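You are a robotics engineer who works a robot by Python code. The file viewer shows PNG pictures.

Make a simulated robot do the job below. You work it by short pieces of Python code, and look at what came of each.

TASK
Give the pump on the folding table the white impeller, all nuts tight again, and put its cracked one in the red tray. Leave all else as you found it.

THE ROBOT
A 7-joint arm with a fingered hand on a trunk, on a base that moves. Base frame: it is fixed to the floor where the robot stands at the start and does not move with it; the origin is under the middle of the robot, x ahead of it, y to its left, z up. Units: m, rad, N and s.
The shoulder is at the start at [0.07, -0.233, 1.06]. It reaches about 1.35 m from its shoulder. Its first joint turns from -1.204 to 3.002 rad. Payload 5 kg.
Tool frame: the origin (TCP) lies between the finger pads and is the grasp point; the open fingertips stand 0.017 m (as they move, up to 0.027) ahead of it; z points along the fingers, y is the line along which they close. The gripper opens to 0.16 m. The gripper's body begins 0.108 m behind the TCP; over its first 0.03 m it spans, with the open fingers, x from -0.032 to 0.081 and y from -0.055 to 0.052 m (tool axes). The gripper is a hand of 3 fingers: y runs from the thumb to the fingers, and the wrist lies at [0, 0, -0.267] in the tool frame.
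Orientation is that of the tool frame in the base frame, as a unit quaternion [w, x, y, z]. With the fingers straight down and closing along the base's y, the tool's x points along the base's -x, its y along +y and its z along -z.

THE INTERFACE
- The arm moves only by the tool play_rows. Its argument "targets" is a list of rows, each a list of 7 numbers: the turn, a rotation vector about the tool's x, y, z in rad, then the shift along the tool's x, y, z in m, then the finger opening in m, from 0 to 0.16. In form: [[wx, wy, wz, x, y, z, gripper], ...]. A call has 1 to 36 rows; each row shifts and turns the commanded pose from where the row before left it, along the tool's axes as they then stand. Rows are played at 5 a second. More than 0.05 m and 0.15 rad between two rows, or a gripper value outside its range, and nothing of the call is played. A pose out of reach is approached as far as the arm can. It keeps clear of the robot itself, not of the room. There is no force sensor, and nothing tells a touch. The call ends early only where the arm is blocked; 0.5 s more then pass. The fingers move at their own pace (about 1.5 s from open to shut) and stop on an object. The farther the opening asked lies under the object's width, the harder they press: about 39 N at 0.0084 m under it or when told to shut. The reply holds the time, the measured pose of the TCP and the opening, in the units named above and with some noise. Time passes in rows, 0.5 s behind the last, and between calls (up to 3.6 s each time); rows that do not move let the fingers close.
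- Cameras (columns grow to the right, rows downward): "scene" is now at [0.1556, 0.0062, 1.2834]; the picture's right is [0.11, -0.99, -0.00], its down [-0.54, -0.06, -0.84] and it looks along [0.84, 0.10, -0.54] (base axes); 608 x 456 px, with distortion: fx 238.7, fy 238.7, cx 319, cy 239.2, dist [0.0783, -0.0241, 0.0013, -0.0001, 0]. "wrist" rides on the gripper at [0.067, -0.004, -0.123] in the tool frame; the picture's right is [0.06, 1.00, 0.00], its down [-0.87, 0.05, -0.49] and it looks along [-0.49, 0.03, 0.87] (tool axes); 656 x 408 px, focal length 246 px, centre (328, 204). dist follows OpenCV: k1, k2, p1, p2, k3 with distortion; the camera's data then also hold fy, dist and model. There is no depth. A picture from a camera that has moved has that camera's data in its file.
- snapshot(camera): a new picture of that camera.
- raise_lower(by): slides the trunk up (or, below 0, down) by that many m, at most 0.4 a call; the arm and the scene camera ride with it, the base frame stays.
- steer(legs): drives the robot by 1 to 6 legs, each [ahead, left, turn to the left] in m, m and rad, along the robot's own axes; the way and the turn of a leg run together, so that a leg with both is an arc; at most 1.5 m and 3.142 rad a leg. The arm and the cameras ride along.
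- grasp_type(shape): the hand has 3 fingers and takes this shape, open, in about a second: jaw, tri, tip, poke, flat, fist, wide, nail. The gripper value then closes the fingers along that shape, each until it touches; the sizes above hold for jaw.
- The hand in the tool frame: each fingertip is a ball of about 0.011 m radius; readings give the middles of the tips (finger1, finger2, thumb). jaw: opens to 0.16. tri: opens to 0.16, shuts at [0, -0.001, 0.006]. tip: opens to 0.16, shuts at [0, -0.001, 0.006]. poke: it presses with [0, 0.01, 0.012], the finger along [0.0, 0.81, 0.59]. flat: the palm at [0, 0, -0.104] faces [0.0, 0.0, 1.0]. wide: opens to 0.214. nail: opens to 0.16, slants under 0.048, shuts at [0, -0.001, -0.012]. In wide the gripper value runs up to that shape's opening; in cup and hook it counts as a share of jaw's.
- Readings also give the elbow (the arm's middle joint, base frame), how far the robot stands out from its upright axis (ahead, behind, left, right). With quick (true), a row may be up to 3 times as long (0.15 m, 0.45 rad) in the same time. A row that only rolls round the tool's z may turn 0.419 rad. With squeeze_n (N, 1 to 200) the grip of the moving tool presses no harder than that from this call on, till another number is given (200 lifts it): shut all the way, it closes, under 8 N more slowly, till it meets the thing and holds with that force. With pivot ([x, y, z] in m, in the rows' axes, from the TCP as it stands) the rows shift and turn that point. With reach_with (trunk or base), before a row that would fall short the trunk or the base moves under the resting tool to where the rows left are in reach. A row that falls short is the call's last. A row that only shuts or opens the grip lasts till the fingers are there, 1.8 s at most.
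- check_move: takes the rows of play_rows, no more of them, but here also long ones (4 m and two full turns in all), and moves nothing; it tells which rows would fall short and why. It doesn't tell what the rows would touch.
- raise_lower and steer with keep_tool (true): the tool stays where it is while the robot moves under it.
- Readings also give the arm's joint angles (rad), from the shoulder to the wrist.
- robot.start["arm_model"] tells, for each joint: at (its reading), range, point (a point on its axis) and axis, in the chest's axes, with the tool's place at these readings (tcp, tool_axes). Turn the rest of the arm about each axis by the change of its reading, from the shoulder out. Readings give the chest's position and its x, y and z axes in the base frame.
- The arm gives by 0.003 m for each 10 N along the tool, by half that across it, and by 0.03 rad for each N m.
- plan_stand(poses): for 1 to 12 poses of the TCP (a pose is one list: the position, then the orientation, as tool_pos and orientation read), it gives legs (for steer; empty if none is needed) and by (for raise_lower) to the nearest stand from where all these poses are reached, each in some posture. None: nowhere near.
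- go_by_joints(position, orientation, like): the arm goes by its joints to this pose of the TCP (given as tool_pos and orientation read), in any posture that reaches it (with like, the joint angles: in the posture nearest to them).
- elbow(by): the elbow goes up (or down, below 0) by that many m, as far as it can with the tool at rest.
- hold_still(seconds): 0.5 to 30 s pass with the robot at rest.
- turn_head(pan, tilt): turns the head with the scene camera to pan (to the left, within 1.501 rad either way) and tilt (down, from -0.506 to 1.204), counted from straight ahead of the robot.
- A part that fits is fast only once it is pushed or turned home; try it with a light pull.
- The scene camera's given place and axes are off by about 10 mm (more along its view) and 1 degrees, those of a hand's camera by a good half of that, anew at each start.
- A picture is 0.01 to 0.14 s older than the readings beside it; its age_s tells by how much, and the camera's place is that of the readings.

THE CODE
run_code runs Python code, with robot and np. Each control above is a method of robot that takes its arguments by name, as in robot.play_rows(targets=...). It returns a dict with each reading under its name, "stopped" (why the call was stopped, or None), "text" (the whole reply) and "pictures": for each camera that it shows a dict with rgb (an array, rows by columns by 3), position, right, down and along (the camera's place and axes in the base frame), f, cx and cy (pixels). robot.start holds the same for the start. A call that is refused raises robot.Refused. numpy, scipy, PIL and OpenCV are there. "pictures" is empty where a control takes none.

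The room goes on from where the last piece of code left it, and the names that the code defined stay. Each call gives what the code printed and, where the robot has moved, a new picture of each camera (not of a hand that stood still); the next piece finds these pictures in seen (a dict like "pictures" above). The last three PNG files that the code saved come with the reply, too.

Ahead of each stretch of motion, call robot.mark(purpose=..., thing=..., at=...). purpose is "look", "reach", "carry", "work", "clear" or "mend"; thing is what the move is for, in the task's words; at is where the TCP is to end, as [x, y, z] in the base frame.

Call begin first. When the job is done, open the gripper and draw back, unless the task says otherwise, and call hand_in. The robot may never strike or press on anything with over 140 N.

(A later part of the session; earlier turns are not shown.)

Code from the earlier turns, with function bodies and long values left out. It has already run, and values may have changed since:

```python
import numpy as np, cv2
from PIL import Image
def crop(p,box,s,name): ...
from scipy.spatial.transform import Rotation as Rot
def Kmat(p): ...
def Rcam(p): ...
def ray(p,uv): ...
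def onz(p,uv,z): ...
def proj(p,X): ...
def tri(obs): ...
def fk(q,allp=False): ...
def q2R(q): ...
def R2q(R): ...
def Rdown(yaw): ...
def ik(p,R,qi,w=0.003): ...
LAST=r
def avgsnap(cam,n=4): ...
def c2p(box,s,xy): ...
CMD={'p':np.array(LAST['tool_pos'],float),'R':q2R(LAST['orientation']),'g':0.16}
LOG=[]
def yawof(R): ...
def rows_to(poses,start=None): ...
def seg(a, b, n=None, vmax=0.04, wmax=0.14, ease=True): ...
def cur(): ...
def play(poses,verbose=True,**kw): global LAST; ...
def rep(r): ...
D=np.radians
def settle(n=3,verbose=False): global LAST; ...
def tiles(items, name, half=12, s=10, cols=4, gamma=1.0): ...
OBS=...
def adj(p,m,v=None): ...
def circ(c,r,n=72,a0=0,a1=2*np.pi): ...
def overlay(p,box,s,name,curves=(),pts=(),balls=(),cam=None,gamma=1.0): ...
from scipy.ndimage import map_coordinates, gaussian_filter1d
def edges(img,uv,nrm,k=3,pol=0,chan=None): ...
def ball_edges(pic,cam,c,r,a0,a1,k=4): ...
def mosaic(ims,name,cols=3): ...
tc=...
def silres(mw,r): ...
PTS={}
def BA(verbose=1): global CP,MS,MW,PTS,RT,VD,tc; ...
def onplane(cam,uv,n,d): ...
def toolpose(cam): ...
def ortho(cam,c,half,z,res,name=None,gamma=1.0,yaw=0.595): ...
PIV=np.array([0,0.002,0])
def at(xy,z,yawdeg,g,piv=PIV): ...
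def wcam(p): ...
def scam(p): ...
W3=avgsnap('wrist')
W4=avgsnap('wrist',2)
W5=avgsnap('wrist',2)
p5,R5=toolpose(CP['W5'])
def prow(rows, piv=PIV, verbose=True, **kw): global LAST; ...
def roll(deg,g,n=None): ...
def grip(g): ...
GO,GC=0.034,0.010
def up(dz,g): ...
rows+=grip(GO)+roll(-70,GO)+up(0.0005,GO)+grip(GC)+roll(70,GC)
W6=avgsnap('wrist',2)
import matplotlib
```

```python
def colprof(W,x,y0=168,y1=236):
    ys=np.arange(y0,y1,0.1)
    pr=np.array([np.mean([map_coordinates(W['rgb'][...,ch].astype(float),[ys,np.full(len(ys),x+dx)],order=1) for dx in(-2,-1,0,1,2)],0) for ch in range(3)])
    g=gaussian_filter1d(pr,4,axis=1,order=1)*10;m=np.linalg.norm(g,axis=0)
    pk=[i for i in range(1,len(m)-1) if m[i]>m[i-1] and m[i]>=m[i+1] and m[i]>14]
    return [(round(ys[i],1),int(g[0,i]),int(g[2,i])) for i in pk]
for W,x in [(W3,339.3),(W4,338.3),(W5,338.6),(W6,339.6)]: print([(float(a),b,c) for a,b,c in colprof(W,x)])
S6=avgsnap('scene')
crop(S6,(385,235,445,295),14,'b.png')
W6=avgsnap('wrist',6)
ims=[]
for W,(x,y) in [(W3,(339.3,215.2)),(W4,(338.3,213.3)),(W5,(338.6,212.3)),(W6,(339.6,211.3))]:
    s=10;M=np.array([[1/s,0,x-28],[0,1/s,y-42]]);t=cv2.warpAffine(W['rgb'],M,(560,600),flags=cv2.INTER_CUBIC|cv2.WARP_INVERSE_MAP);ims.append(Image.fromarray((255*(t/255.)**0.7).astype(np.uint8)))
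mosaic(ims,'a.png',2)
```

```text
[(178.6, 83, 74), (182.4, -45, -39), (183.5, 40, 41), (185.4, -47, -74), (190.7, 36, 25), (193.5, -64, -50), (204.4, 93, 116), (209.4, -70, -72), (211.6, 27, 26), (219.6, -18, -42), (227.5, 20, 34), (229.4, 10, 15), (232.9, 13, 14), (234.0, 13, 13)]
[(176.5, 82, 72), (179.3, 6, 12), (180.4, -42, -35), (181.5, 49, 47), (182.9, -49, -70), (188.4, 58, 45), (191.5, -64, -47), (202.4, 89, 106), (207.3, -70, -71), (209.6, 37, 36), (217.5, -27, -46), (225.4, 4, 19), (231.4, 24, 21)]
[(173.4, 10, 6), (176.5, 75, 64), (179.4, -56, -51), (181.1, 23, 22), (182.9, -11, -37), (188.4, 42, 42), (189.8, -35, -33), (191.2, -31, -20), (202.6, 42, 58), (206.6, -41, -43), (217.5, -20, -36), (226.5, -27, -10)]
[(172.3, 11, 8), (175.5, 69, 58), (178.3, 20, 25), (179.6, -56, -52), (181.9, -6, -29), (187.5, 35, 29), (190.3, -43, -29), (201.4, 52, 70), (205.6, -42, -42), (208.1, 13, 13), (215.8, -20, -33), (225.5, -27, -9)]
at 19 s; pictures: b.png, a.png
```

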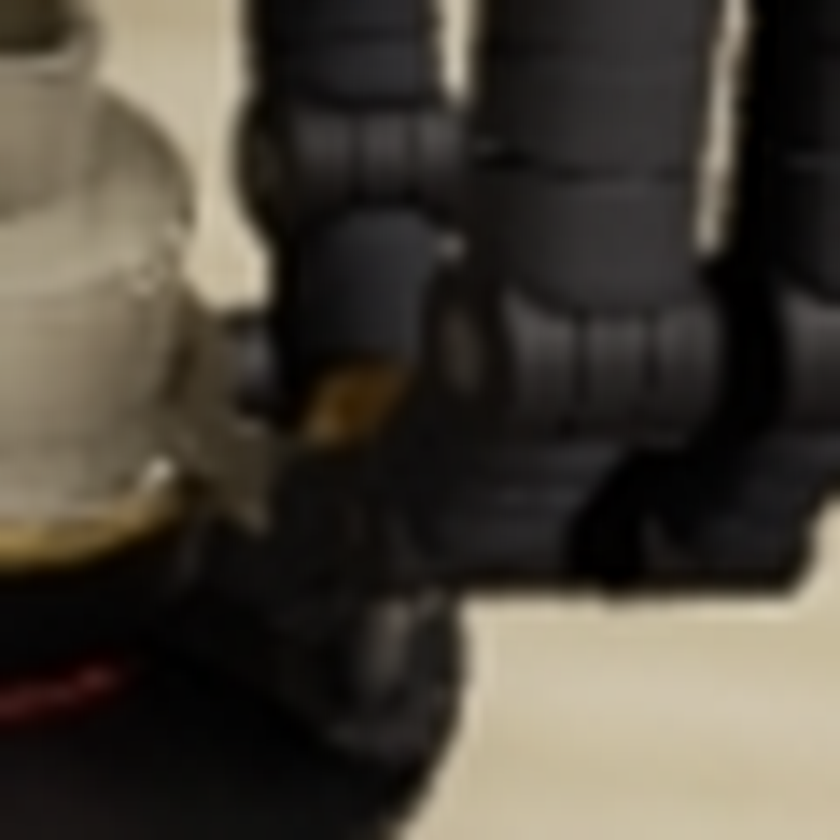

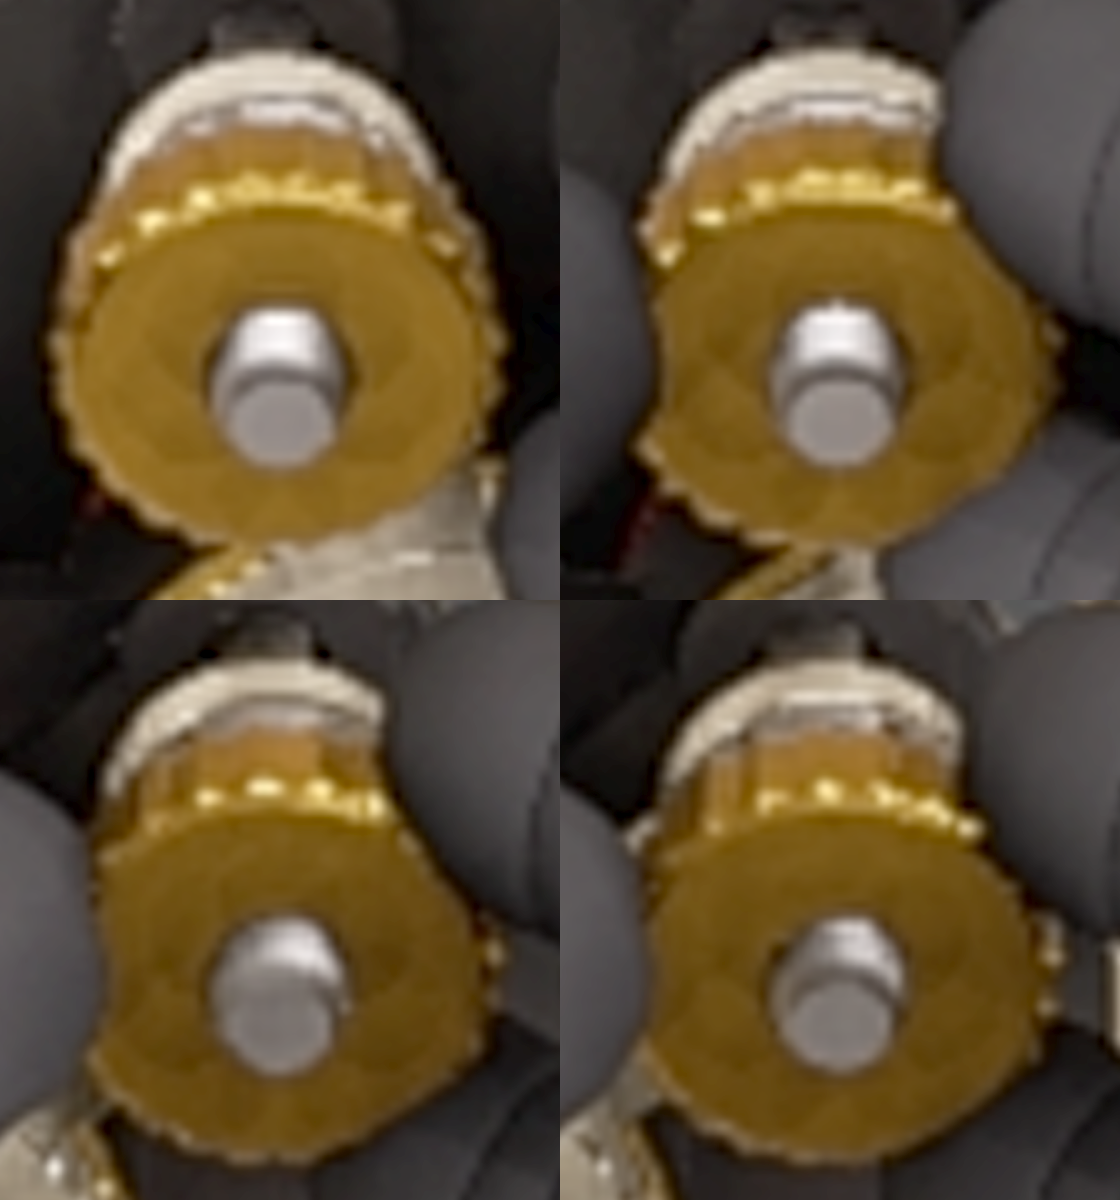

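```python
def cyc(deg,dz=0.0,go=None,gc=None):
    go=go or GO;gc=gc or GC
    return grip(go)+roll(-deg,go)+up(dz,go)+grip(gc)+roll(deg,gc)
rows=cyc(70,-0.001)+up(0.0002,GC)+cyc(70,0.0)+up(0.0002,GC)+cyc(70,0)
r=prow(rows,squeeze_n=20)
W7=avgsnap('wrist',4)
print([(float(a),b,c) for a,b,c in colprof(W7,339.5)])
mosaic([overlay(W,(310,170,370,235),9,None,gamma=0.7) for W in (W6,W7)],'a.png',2)
```

```text
t 30.8 pos [0.6617, 0.1117, 0.9968] yaw 135.2 err mm [-0.7  1.1  0.1] rot mrad [-3. -1.  4.] w 0.0177 q [2.583, 0.576, -2.1, 2.26, -1.11, 0.682, -0.145] tips [[0.0152, 0.0182, 0.0052], [-0.015, 0.0179, 0.0047], [0.0005, -0.0205, 0.0042]]
[(173.4, 9, 6), (176.4, 79, 69), (179.5, -38, -32), (181.3, 9, 8), (182.6, -19, -40), (188.5, 40, 34), (191.4, -48, -32), (202.7, 40, 56), (206.3, -41, -42), (208.6, 11, 12), (216.5, -21, -36), (226.6, -25, -7)]
at 31 s; pictures: scene, wrist, a.png
```

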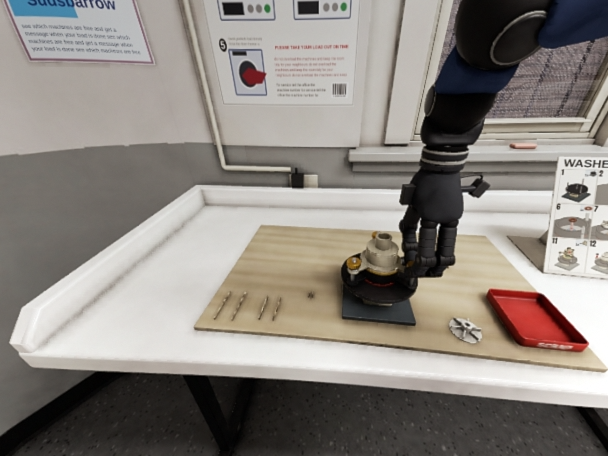

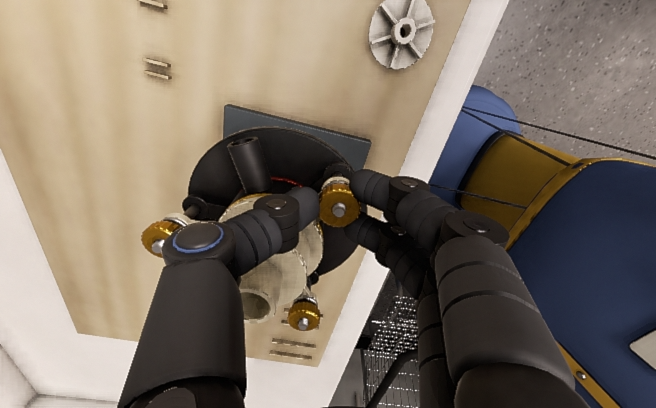

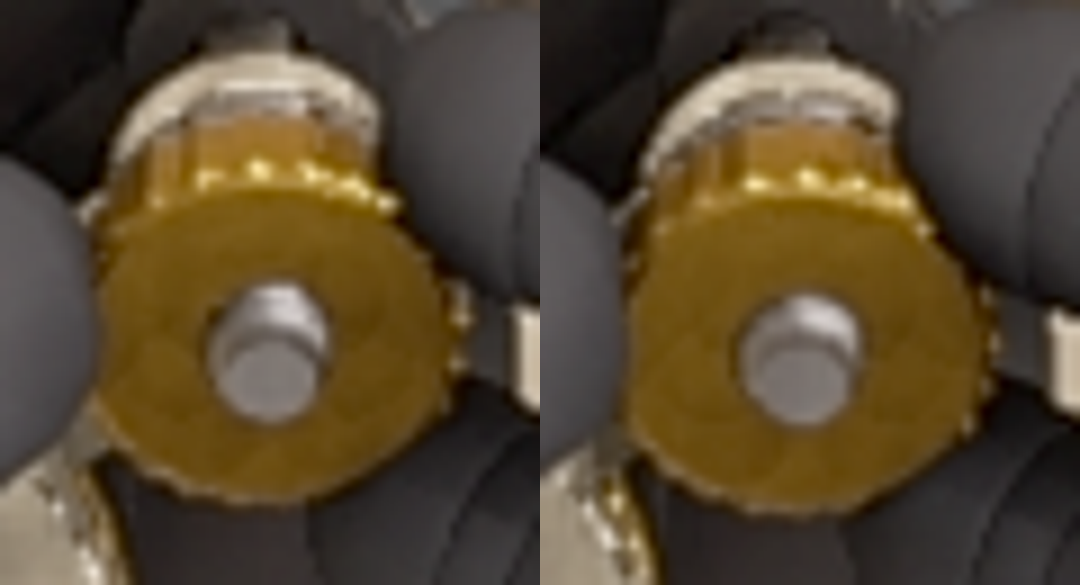

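```python
r=prow(up(0.0015,GC)*2)
W8=avgsnap('wrist',4)
print([(float(a),b,c) for a,b,c in colprof(W8,339.5)])
mosaic([overlay(W,(310,165,370,235),9,None,gamma=0.7) for W in (W7,W8)],'a.png',2)
```

```text
t 31.4 pos [0.6622, 0.1116, 0.9967] yaw 134.8 err mm [-0.2  1.  -3. ] rot mrad [-1. -2. -3.] w 0.0175 q [2.585, 0.578, -2.1, 2.26, -1.11, 0.682, -0.143] tips [[0.0152, 0.0182, 0.0052], [-0.015, 0.0179, 0.0047], [0.0005, -0.0205, 0.0042]]
[(176.4, 81, 71), (179.5, -44, -38), (182.5, -9, -29), (188.5, 46, 38), (191.4, -48, -32), (202.7, 39, 54), (206.1, -43, -45), (208.6, 16, 17), (216.5, -22, -37), (226.5, -23, -6)]
at 31 s; pictures: scene, wrist, a.png
```

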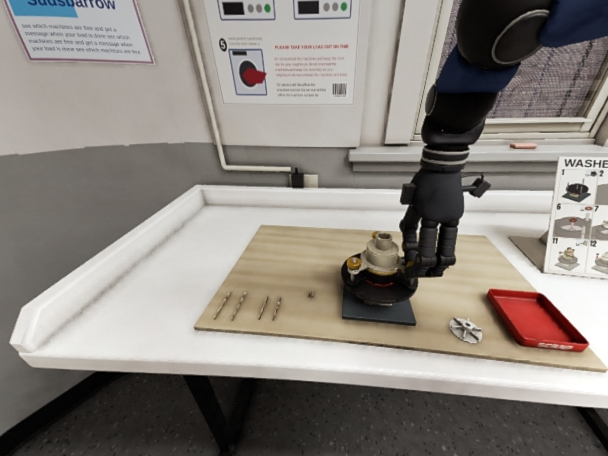

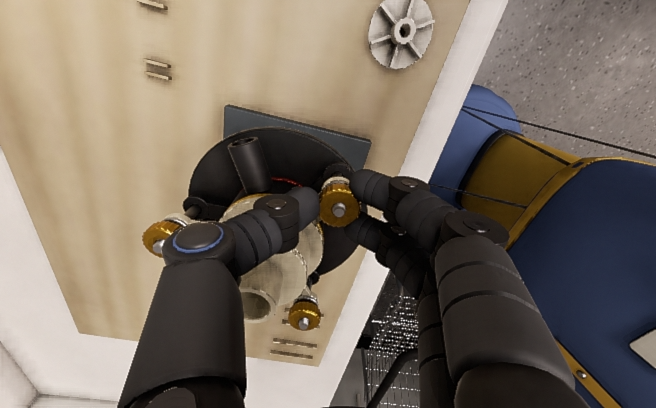

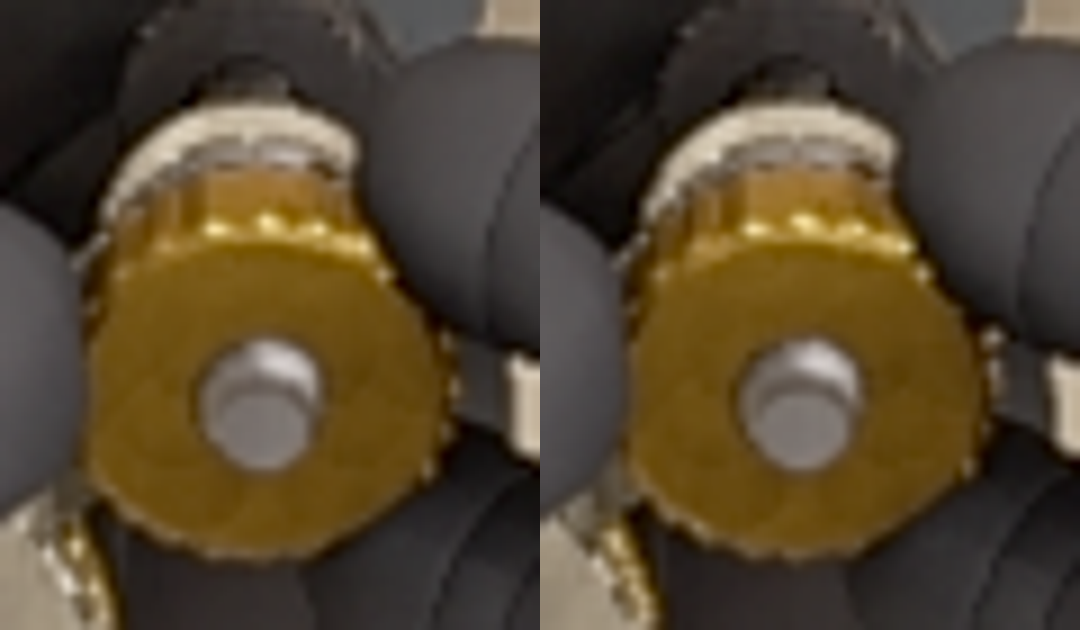

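```python
GO,GC=0.031,0.010
rows=up(-0.002,GC)+cyc(71,0.0)+up(0.0002,GC)+cyc(71,0.0)+up(0.0002,GC)+cyc(71,0)+up(0.002,GC)
r=prow(rows,squeeze_n=20)
W9=avgsnap('wrist',4)
print([(float(a),b,c) for a,b,c in colprof(W9,339.5)])
mosaic([overlay(W,(310,165,370,235),9,None,gamma=0.7) for W in (W8,W9)],'a.png',2)
```

```text
t 42.9 pos [0.6624, 0.1129, 0.9987] yaw 135.2 err mm [-0.   2.3 -1.4] rot mrad [ 1. -3.  3.] w 0.018 q [2.581, 0.579, -2.094, 2.26, -1.112, 0.679, -0.145] tips [[0.0153, 0.0194, 0.0056], [-0.0156, 0.0171, 0.0058], [0.0003, -0.0195, 0.0047]]
[(174.1, 60, 49), (176.6, -41, -35), (179.5, -19, -28), (180.8, 19, -7), (186.4, 42, 38), (187.8, -32, -27), (189.3, -33, -20), (200.5, 31, 50), (203.5, -28, -29), (205.6, 22, 23), (213.6, -17, -33), (224.5, -30, -11)]
at 43 s; pictures: scene, wrist, a.png
```

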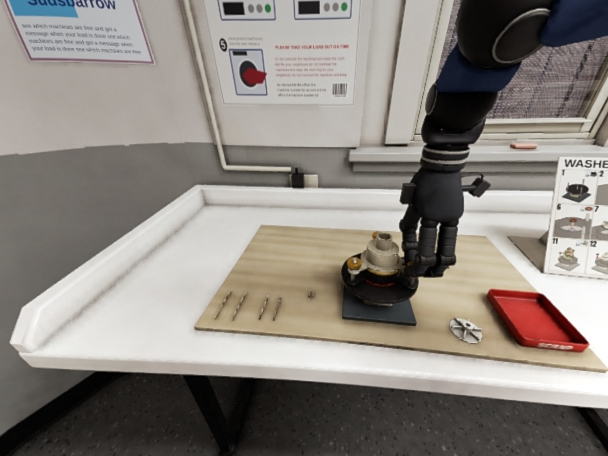

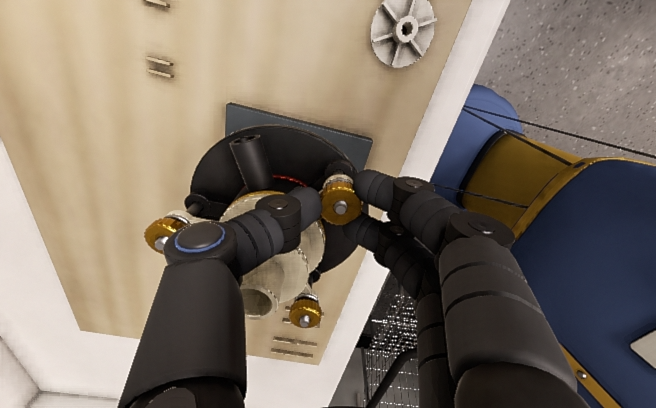

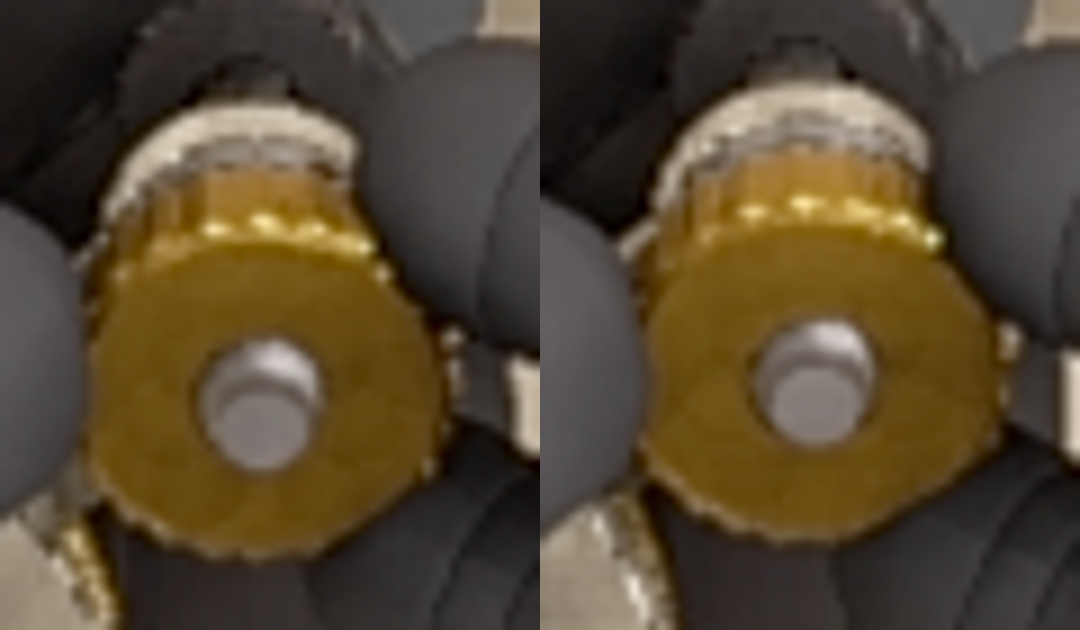

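```python
ZS=0.9989
x=onplane(tc,(340.2,209.3),[0,0,1],0.9987-ZS);print(x)
rows=[[0,0,0,0.0007,0.0005,0.002,GC]]+cyc(71,0.0)+up(0.0002,GC)+cyc(71,0.0)+up(0.0002,GC)+cyc(71,0)+up(0.0025,GC)
r=prow(rows,squeeze_n=20)
W10=avgsnap('wrist',4)
print([(float(a),b,c) for a,b,c in colprof(W10,339.5)])
mosaic([overlay(W,(310,165,370,235),9,None,gamma=0.7) for W in (W9,W10)],'a.png',2)
```

```text
[ 0.0007  0.0041 -0.0002]
t 54.0 pos [0.662, 0.1123, 0.999] yaw 135.3 err mm [-0.6  2.6 -2. ] rot mrad [-1. -2.  6.] w 0.0189 q [2.587, 0.578, -2.1, 2.258, -1.11, 0.684, -0.152] tips [[0.0142, 0.0187, 0.0061], [-0.0155, 0.0181, 0.0042], [0.0003, -0.0195, 0.0047]]
[(171.5, 10, 7), (174.5, 67, 57), (178.5, -42, -35), (180.4, -18, -24), (182.2, 21, -2), (183.5, 1, -16), (187.5, 31, 26), (190.4, -45, -31), (201.5, 46, 64), (203.7, -46, -45), (206.4, 20, 20), (215.1, -16, -27), (224.3, 2, 16), (225.6, -30, -12)]
at 54 s; pictures: scene, wrist, a.png
```

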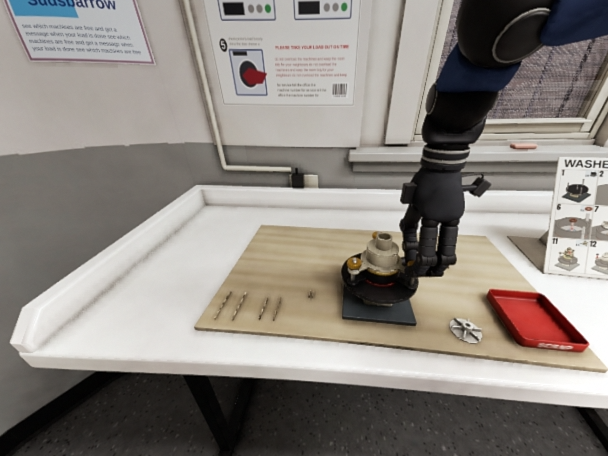

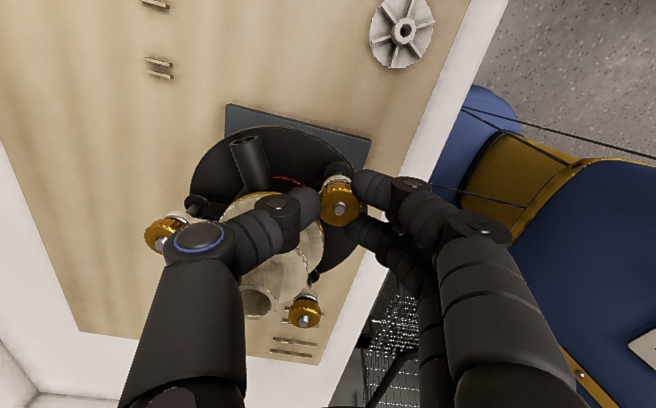

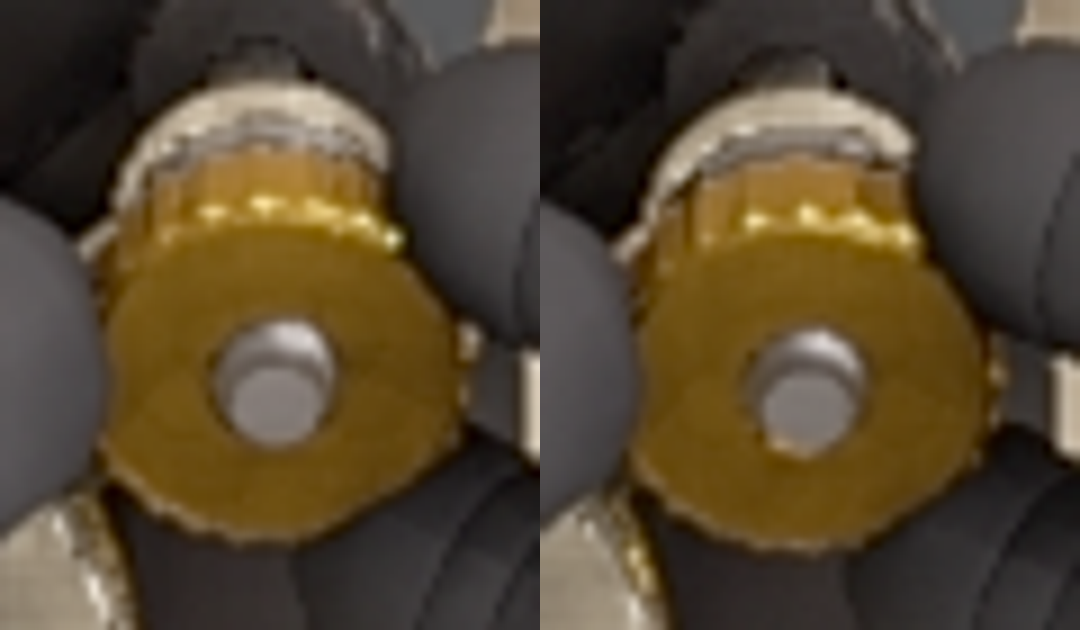

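```python
TURN={'R':842}
def nutstate(W,x=339.5):
    print([(float(a),b,c) for a,b,c in colprof(W,x,164,236)])
rows=up(-0.0025,GC)+cyc(71,0.0)+up(0.0002,GC)+cyc(71,0.0)+up(0.0002,GC)+cyc(71,0)+up(0.003,GC)
r=prow(rows,squeeze_n=20);TURN['R']+=213
W11=avgsnap('wrist',4);nutstate(W11)
mosaic([overlay(W,(310,165,370,235),9,None,gamma=0.7) for W in (W10,W11)],'a.png',2)
```

```text
t 65.7 pos [0.6628, 0.1108, 1.001] yaw 135.3 err mm [ 0.2  1.1 -0.9] rot mrad [-2. -4.  6.] w 0.0173 q [2.583, 0.579, -2.091, 2.257, -1.121, 0.688, -0.154] tips [[0.0151, 0.0207, 0.006], [-0.0158, 0.0173, 0.0059], [0.0003, -0.0195, 0.0047]]
[(173.7, 59, 49), (176.5, -51, -46), (178.4, 19, 25), (179.7, -40, -44), (181.6, 29, 6), (187.4, 35, 30), (190.2, -37, -23), (201.3, 15, 34), (202.7, -39, -29), (204.7, 32, 33), (212.2, 0, -26), (213.4, 55, 30), (214.9, -41, -37), (225.5, -25, -7)]
at 66 s; pictures: scene, wrist, a.png
```

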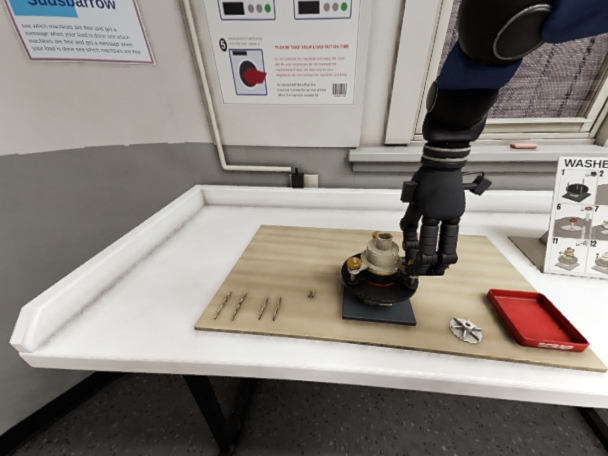

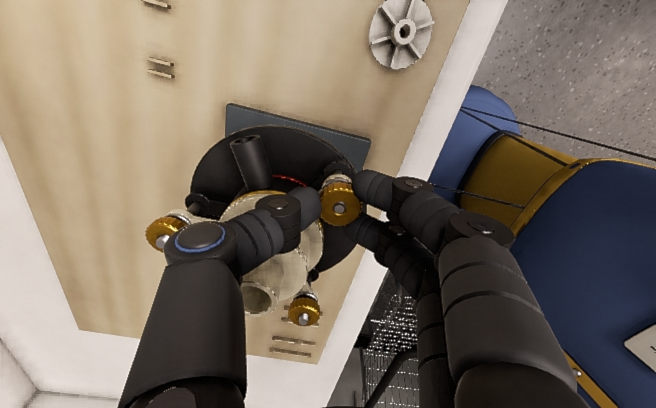

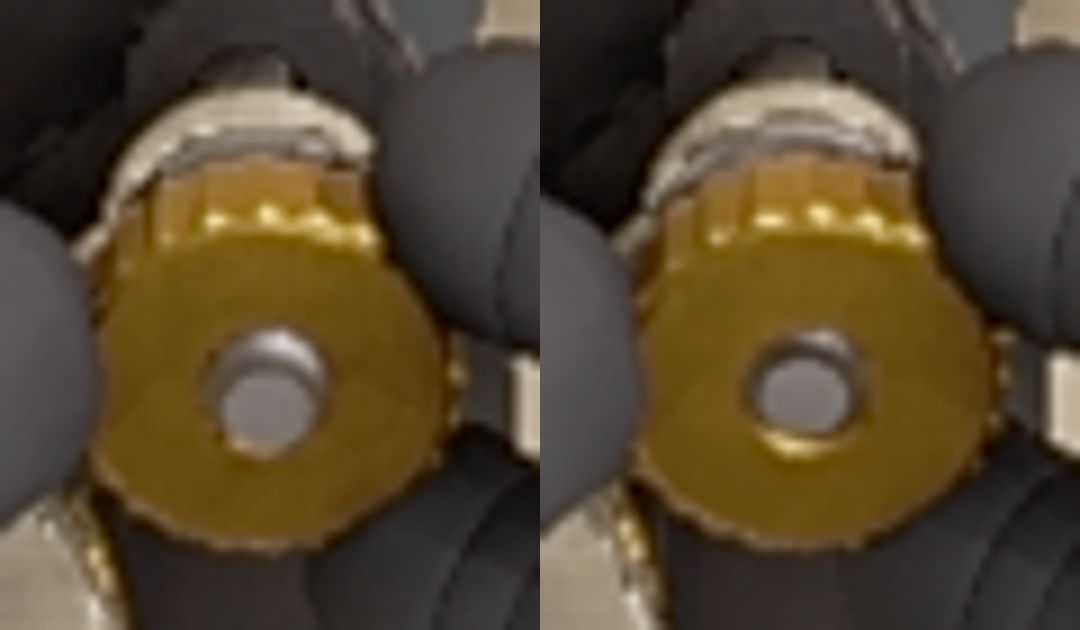

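```python
r=prow(up(0.002,GC)*2)
W12=avgsnap('wrist',4);nutstate(W12)
mosaic([overlay(W,(310,165,370,235),9,None,gamma=0.7) for W in (W11,W12)],'a.png',2)
```

```text
t 66.4 pos [0.6614, 0.1111, 1.0043] yaw 135.3 err mm [-1.2  1.4 -1.6] rot mrad [-2. -4.  6.] w 0.0173 q [2.588, 0.581, -2.089, 2.253, -1.124, 0.695, -0.157] tips [[0.0151, 0.0207, 0.006], [-0.0158, 0.0173, 0.0059], [0.0003, -0.0195, 0.0047]]
[(171.6, 71, 60), (174.7, -36, -31), (177.3, -19, -17), (181.5, 30, 7), (187.4, 37, 34), (188.7, -30, -27), (190.4, -33, -21), (201.4, -21, 1), (202.6, 0, 15), (209.6, -16, -23), (213.3, 72, 48), (214.7, -51, -45), (225.5, -25, -7)]
at 66 s; pictures: scene, wrist, a.png
```

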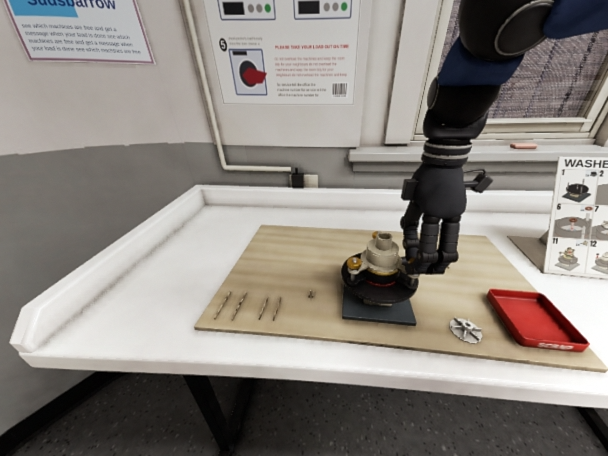

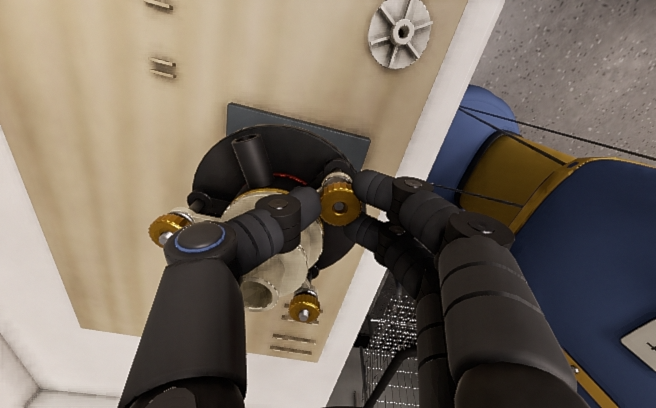

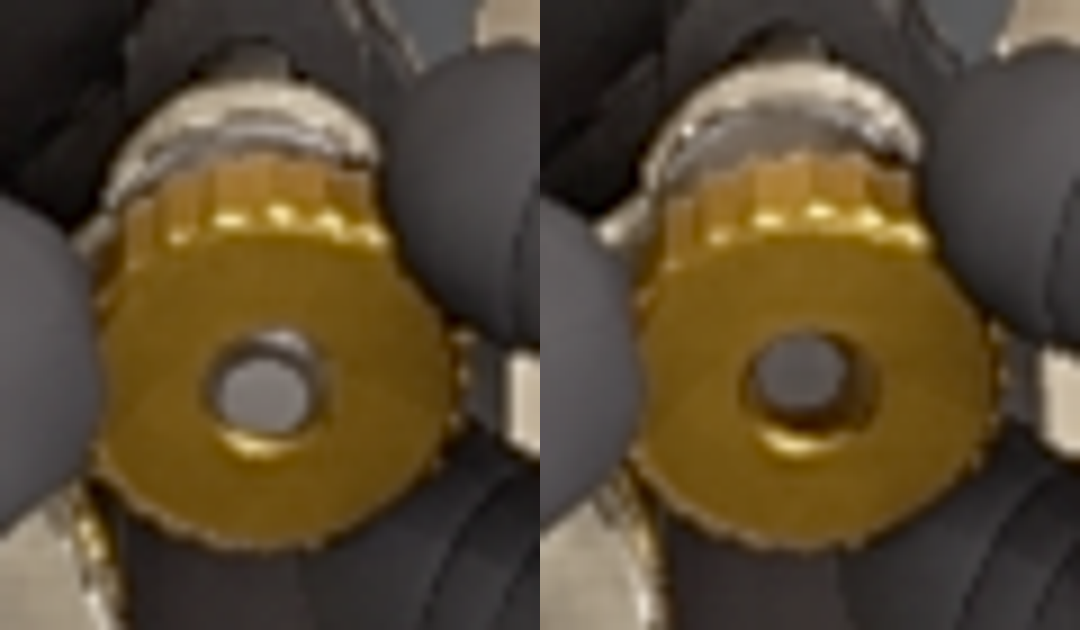

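```python
TA=0.595
UU=np.array([np.cos(TA),np.sin(TA)]);VV=np.array([-np.sin(TA),np.cos(TA)])
def uv2xy(u,v): return u*UU+v*VV
def xy2uv(p): return np.array([np.array(p[:2])@UU,np.array(p[:2])@VV])
print({k:xy2uv(v).round(3) for k,v in PTS.items()})
from scipy.interpolate import PchipInterpolator
def path(way,vmax=0.04,wmax=0.14,acc=0.012,v0=0.008,v1=0.005,rad=0.03):
    # way: list of (p,yawdeg,g) for a fingers-down hand; corners rounded; speed ramps up and down
    A=np.array([np.r_[w[0],D(w[1])*vmax/wmax,w[2]] for w in way],float)
    pts=[A[0]]
    for i in range(1,len(A)-1):
        a,b,c=A[i-1],A[i],A[i+1];la=np.linalg.norm((b-a)[:4]);lc=np.linalg.norm((c-b)[:4])
        p0=b+(a-b)*min(0.5,rad/la);p2=b+(c-b)*min(0.5,rad/lc)
        for t in np.linspace(0,1,12): pts.append((1-t)**2*p0+2*t*(1-t)*b+t*t*p2)
    pts.append(A[-1]);pts=np.array(pts)
    d=np.diff(pts,axis=0);s=np.r_[0,np.cumsum(np.maximum(np.linalg.norm(d[:,:3],axis=1),np.abs(d[:,3]))+1e-9)];L=s[-1]
    n=1
    while True:
        st=np.minimum(np.minimum(v0+acc*np.arange(n),v1+acc*np.arange(n)[::-1]),vmax)
        if st.sum()>=L: break
        n+=1
    ss=np.cumsum(st)*L/st.sum()
    Q=np.array([np.interp(ss,s,pts[:,k]) for k in range(5)]).T
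    return [(q[:3],Rdown(q[3]*wmax/vmax),float(q[4])) for q in Q]
def here(dz=0,g=None):
    y=np.degrees(yawof(CMD['R']));y=y+360 if y<-65 else y
    return (CMD['p']+[0,0,dz],y,CMD['g'] if g is None else g)
def wp(xy,z,yaw,g,piv=PIV): return (at(xy,z,yaw,g,piv)[0],yaw,g)
SPOT={'R':uv2xy(0.69,-0.44),'L':uv2xy(0.69,-0.395),'B':uv2xy(0.69,-0.35)}
robot.mark(purpose='carry',thing='front right nut',at=[*map(float,SPOT['R']),0.876])
PN=np.array([0,0.003,0])
P=path([here(),here(0.04),wp(SPOT['R'],1.0,124,GC,PN),wp(SPOT['R'],0.888,124,GC,PN)],v0=0.005,acc=0.007,v1=0.008,rad=0.02)
print(len(P),[np.round(p[0],3) for p in P[:5]])
r=play(P)
W13=avgsnap('wrist',4);S13=avgsnap('scene')
crop(W13,(250,130,430,310),5,'a.png');crop(S13,(330,220,520,340),6,'b.png')
```

```text
{'bBL': array([0.963, 0.162]), 'bBR': array([ 0.974, -0.599]), 'bFL': array([0.523, 0.157]), 'bFR': array([ 0.535, -0.604]), 'imp': array([ 0.58 , -0.393]), 'pBR': array([ 0.724, -0.295]), 'pFL': array([ 0.573, -0.148]), 'pFR': array([ 0.575, -0.297]), 'studB': array([ 0.718, -0.221]), 'studL': array([ 0.607, -0.165]), 'studR': array([ 0.609, -0.28 ]), 'top': array([ 0.648, -0.222])}
13 [array([0.663, 0.11 , 1.011]), array([0.663, 0.11 , 1.023]), array([0.667, 0.107, 1.04 ]), array([0.689, 0.095, 1.038]), array([0.717, 0.08 , 1.03 ])]
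t 69.5 pos [0.8205, 0.0239, 0.8888] yaw 124.2 err mm [-0.  -0.1  0.8] rot mrad [ 3. -4.  4.] w 0.0163 q [2.449, 0.794, -2.3, 2.168, -1.213, 0.443, -0.337] tips [[0.0151, 0.0207, 0.006], [-0.015, 0.0179, 0.0064], [0.0008, -0.0186, 0.0052]]
at 69 s; pictures: scene, wrist, a.png, b.png
```

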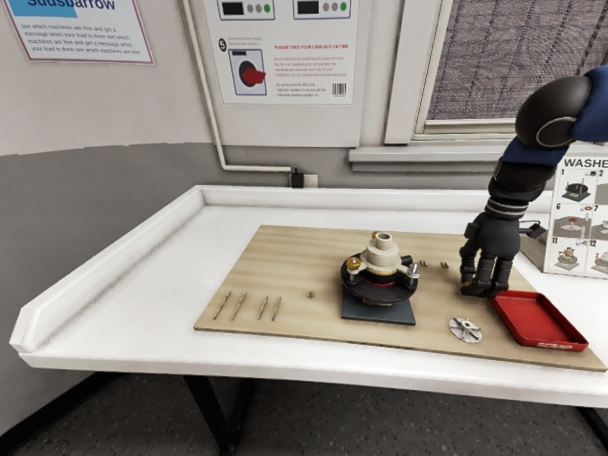

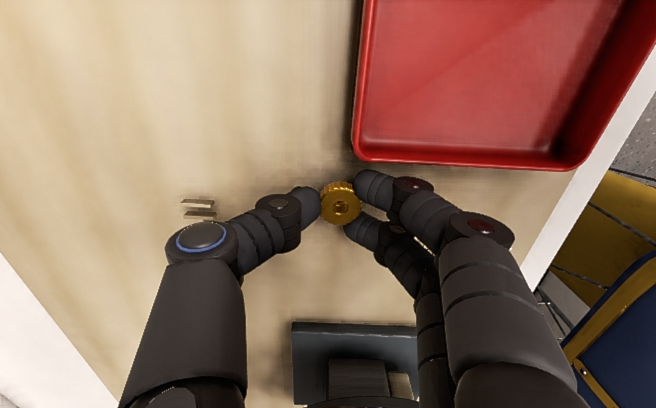

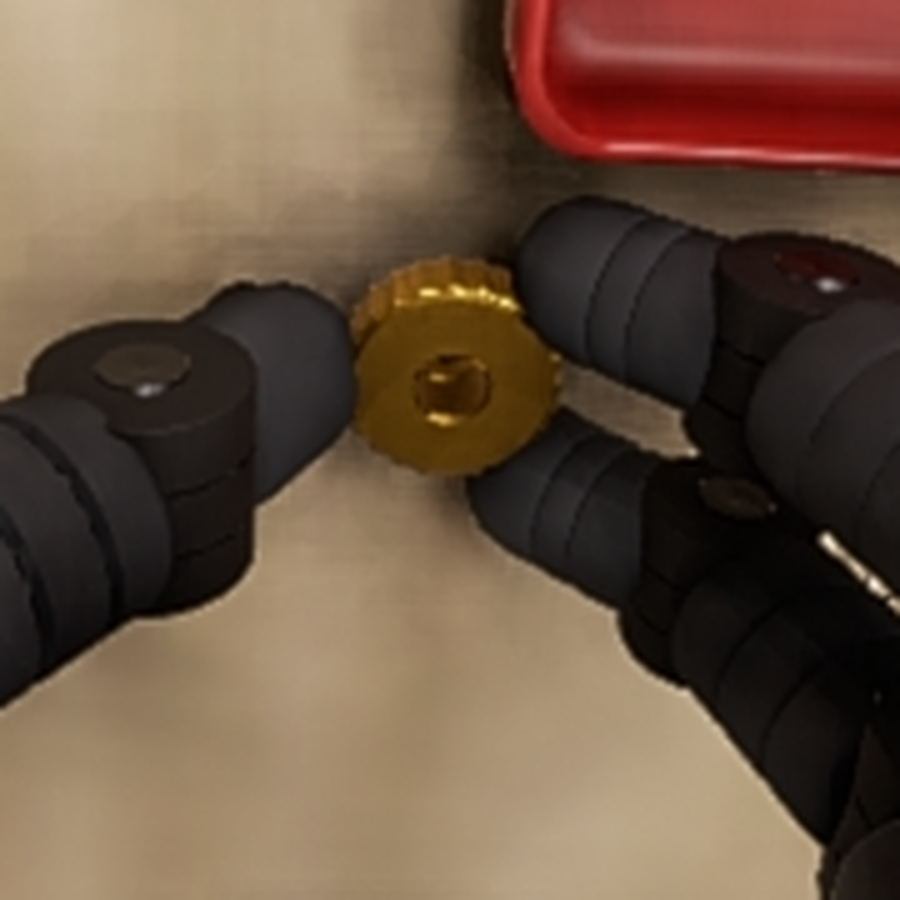

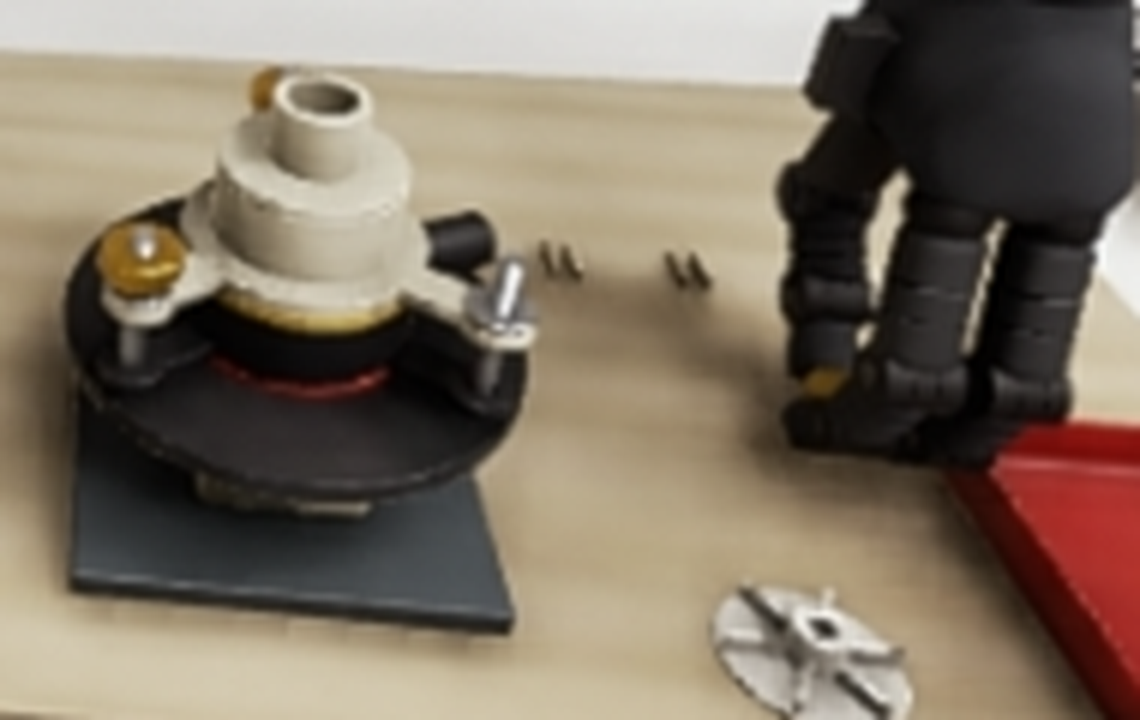

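```python
c=wcam(W13);pt,Rt=toolpose(c);print(pt,xy2uv(pt))
for uv in [(370,162),(450,166),(570,171)]:
    X=onz(c,uv,0.879);print(xy2uv(X),Rt.T@(X-pt))
for uv in [(316,1),(313,118),(222,114)]: print('W1',xy2uv(onz(CP['W1'],uv,0.879)))
cs=scam(S13);p=PTS['studR']
cv=[circ([*p[:2],0.981],0.0105,40),circ([*p[:2],0.977],0.012,40),circ([*p[:2],0.9989],0.004,20)]
a=overlay(S13,(395,250,435,295),14,None,cv,cam=cs);b=overlay(S13,(395,250,435,295),14,None)
p=PTS['studR'];c12=wcam(W12)
cv=[circ([*p[:2],0.981],0.0105,60),circ([*p[:2],0.977],0.012,60),circ([*p[:2],0.9989],0.0033,20)]
c_=overlay(W12,(315,165,365,230),10,None,cv,cam=c12)
tiles([(W13,proj(c,PTS['pBR'])[0],'pBR')],'b.png',half=14,s=12,cols=1)
mosaic([a,b,c_],'a.png',3)
```

```text
[0.8206 0.0247 0.8872] [ 0.6934 -0.4394]
[ 0.6741 -0.4687] [0.0292 0.0195 0.0081]
[ 0.6267 -0.4695] [0.0299 0.0669 0.0079]
[ 0.5553 -0.4714] [0.0315 0.1383 0.0077]
W1 [ 0.568  -0.4722]
W1 [ 0.6819 -0.4714]
W1 [ 0.6845 -0.5838]
at 69 s; pictures: b.png, a.png
```

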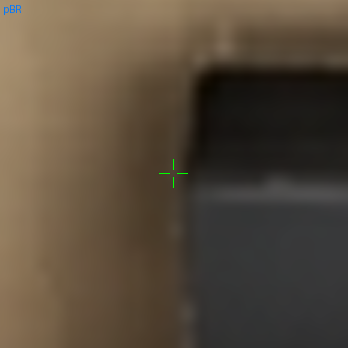

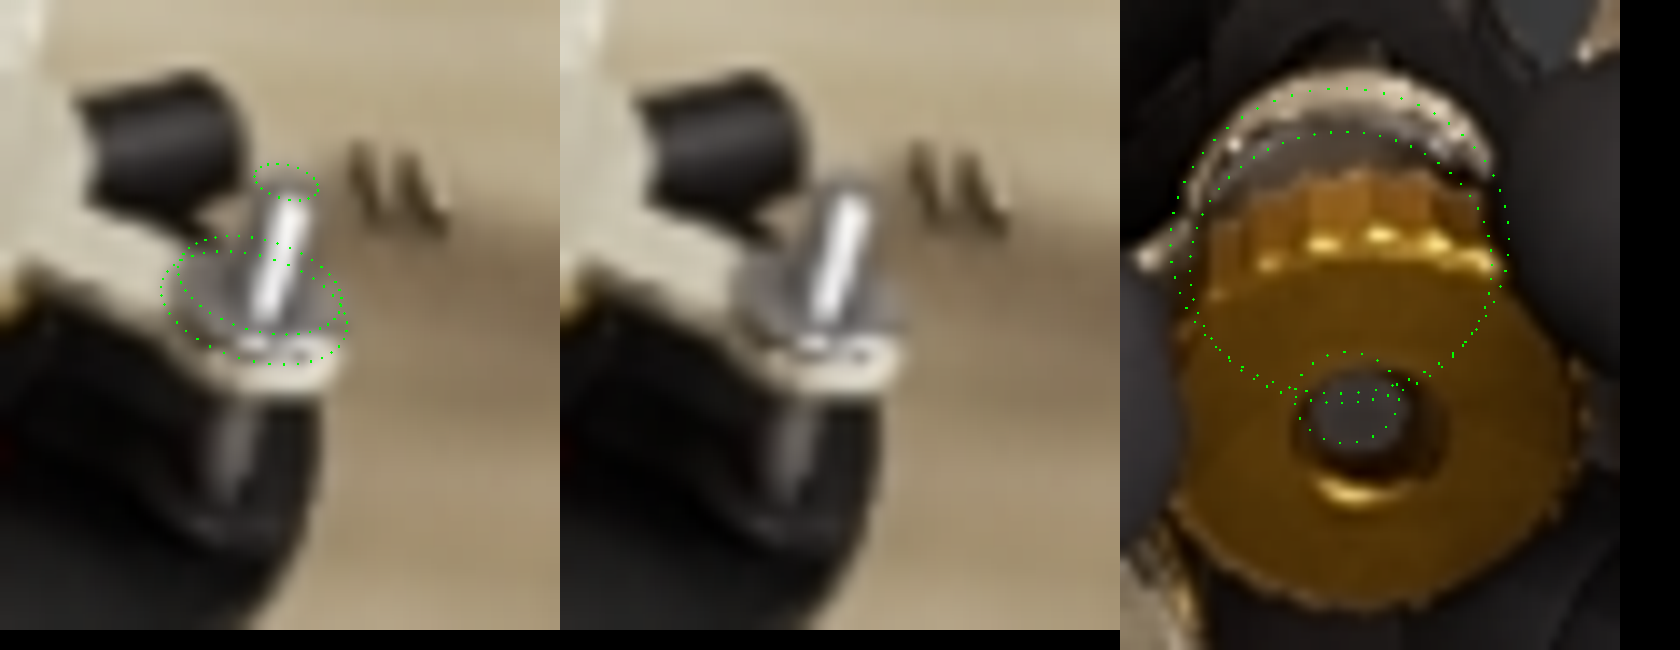

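```python
SPOT={'R':uv2xy(0.695,-0.43),'L':uv2xy(0.695,-0.388),'B':uv2xy(0.695,-0.346)}
r=play([at(SPOT['R'],z,124,GC,PN) for z in (0.882,0.877,0.8745)])
W14=avgsnap('wrist',2)
print(toolpose(wcam(W14))[0])
mosaic([overlay(W,(290,160,390,250),5.5,None,gamma=0.7) for W in (W13,W14)],'a.png',2)
```

```text
t 70.5 pos [0.8188, 0.0369, 0.8801] yaw 124.2 err mm [-0.3  1.8  5.6] rot mrad [ 5. -3.  4.] w 0.0185 q [2.421, 0.777, -2.29, 2.161, -1.197, 0.429, -0.323] tips [[0.0143, 0.0199, 0.0054], [-0.0149, 0.0169, 0.0056], [0.0001, -0.0188, 0.0039]]
[0.8185 0.0367 0.8797]
at 70 s; pictures: scene, wrist, a.png
```

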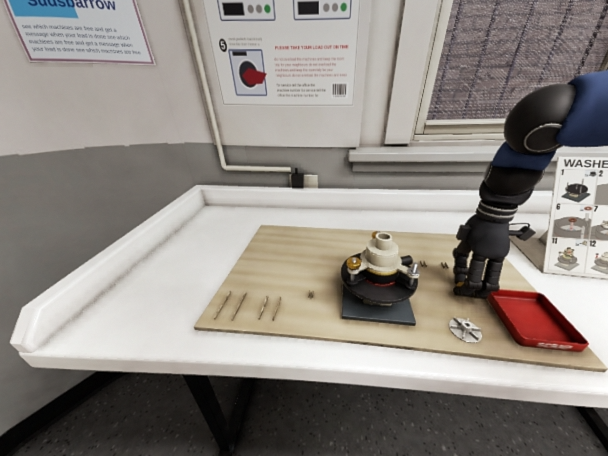

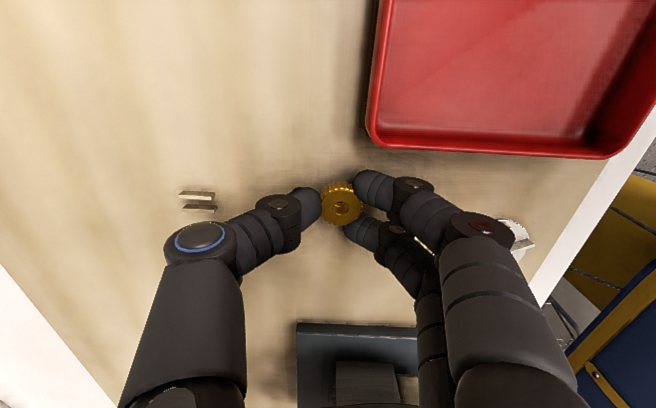

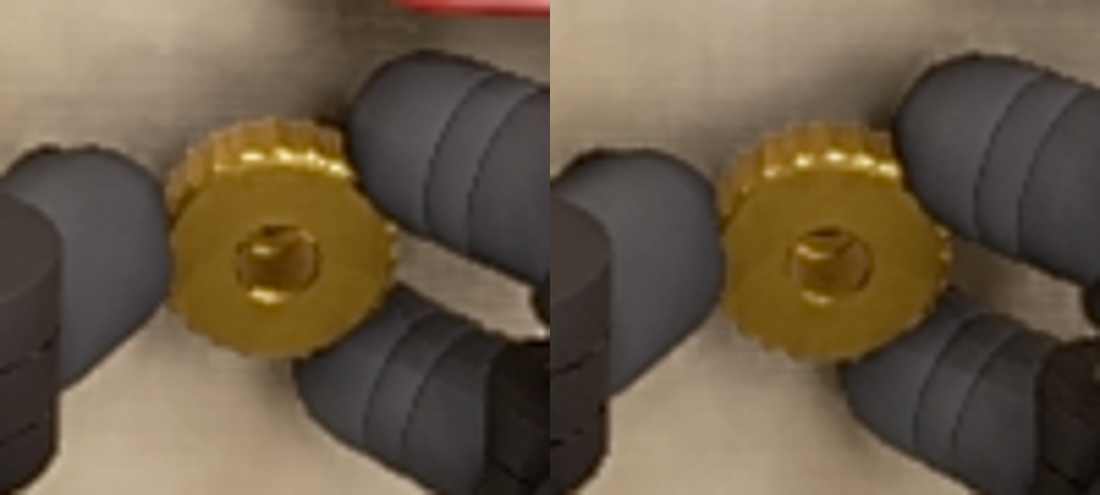

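```python
robot.mark(purpose='clear',thing='front right nut',at=[*map(float,SPOT['R']),0.88])
CMD['p']=CMD['p']+[0,0.001,0]
r=prow(up(0.0048,GC)+grip(0.036))
W15=avgsnap('wrist',3)
print(toolpose(wcam(W15))[0])
mosaic([overlay(W,(290,160,390,250),5.5,None,gamma=0.7) for W in (W14,W15)],'a.png',2)
```

```text
t 71.8 pos [0.8193, 0.0359, 0.8807] yaw 124.2 err mm [ 0.2 -0.2  1.4] rot mrad [ 3. -4.  4.] w 0.0374 q [2.423, 0.777, -2.288, 2.159, -1.203, 0.433, -0.321] tips [[0.0149, 0.0289, 0.0061], [-0.0152, 0.0273, 0.0065], [0.0001, -0.0296, 0.0053]]
[0.8184 0.0365 0.8803]
at 72 s; pictures: scene, wrist, a.png
```

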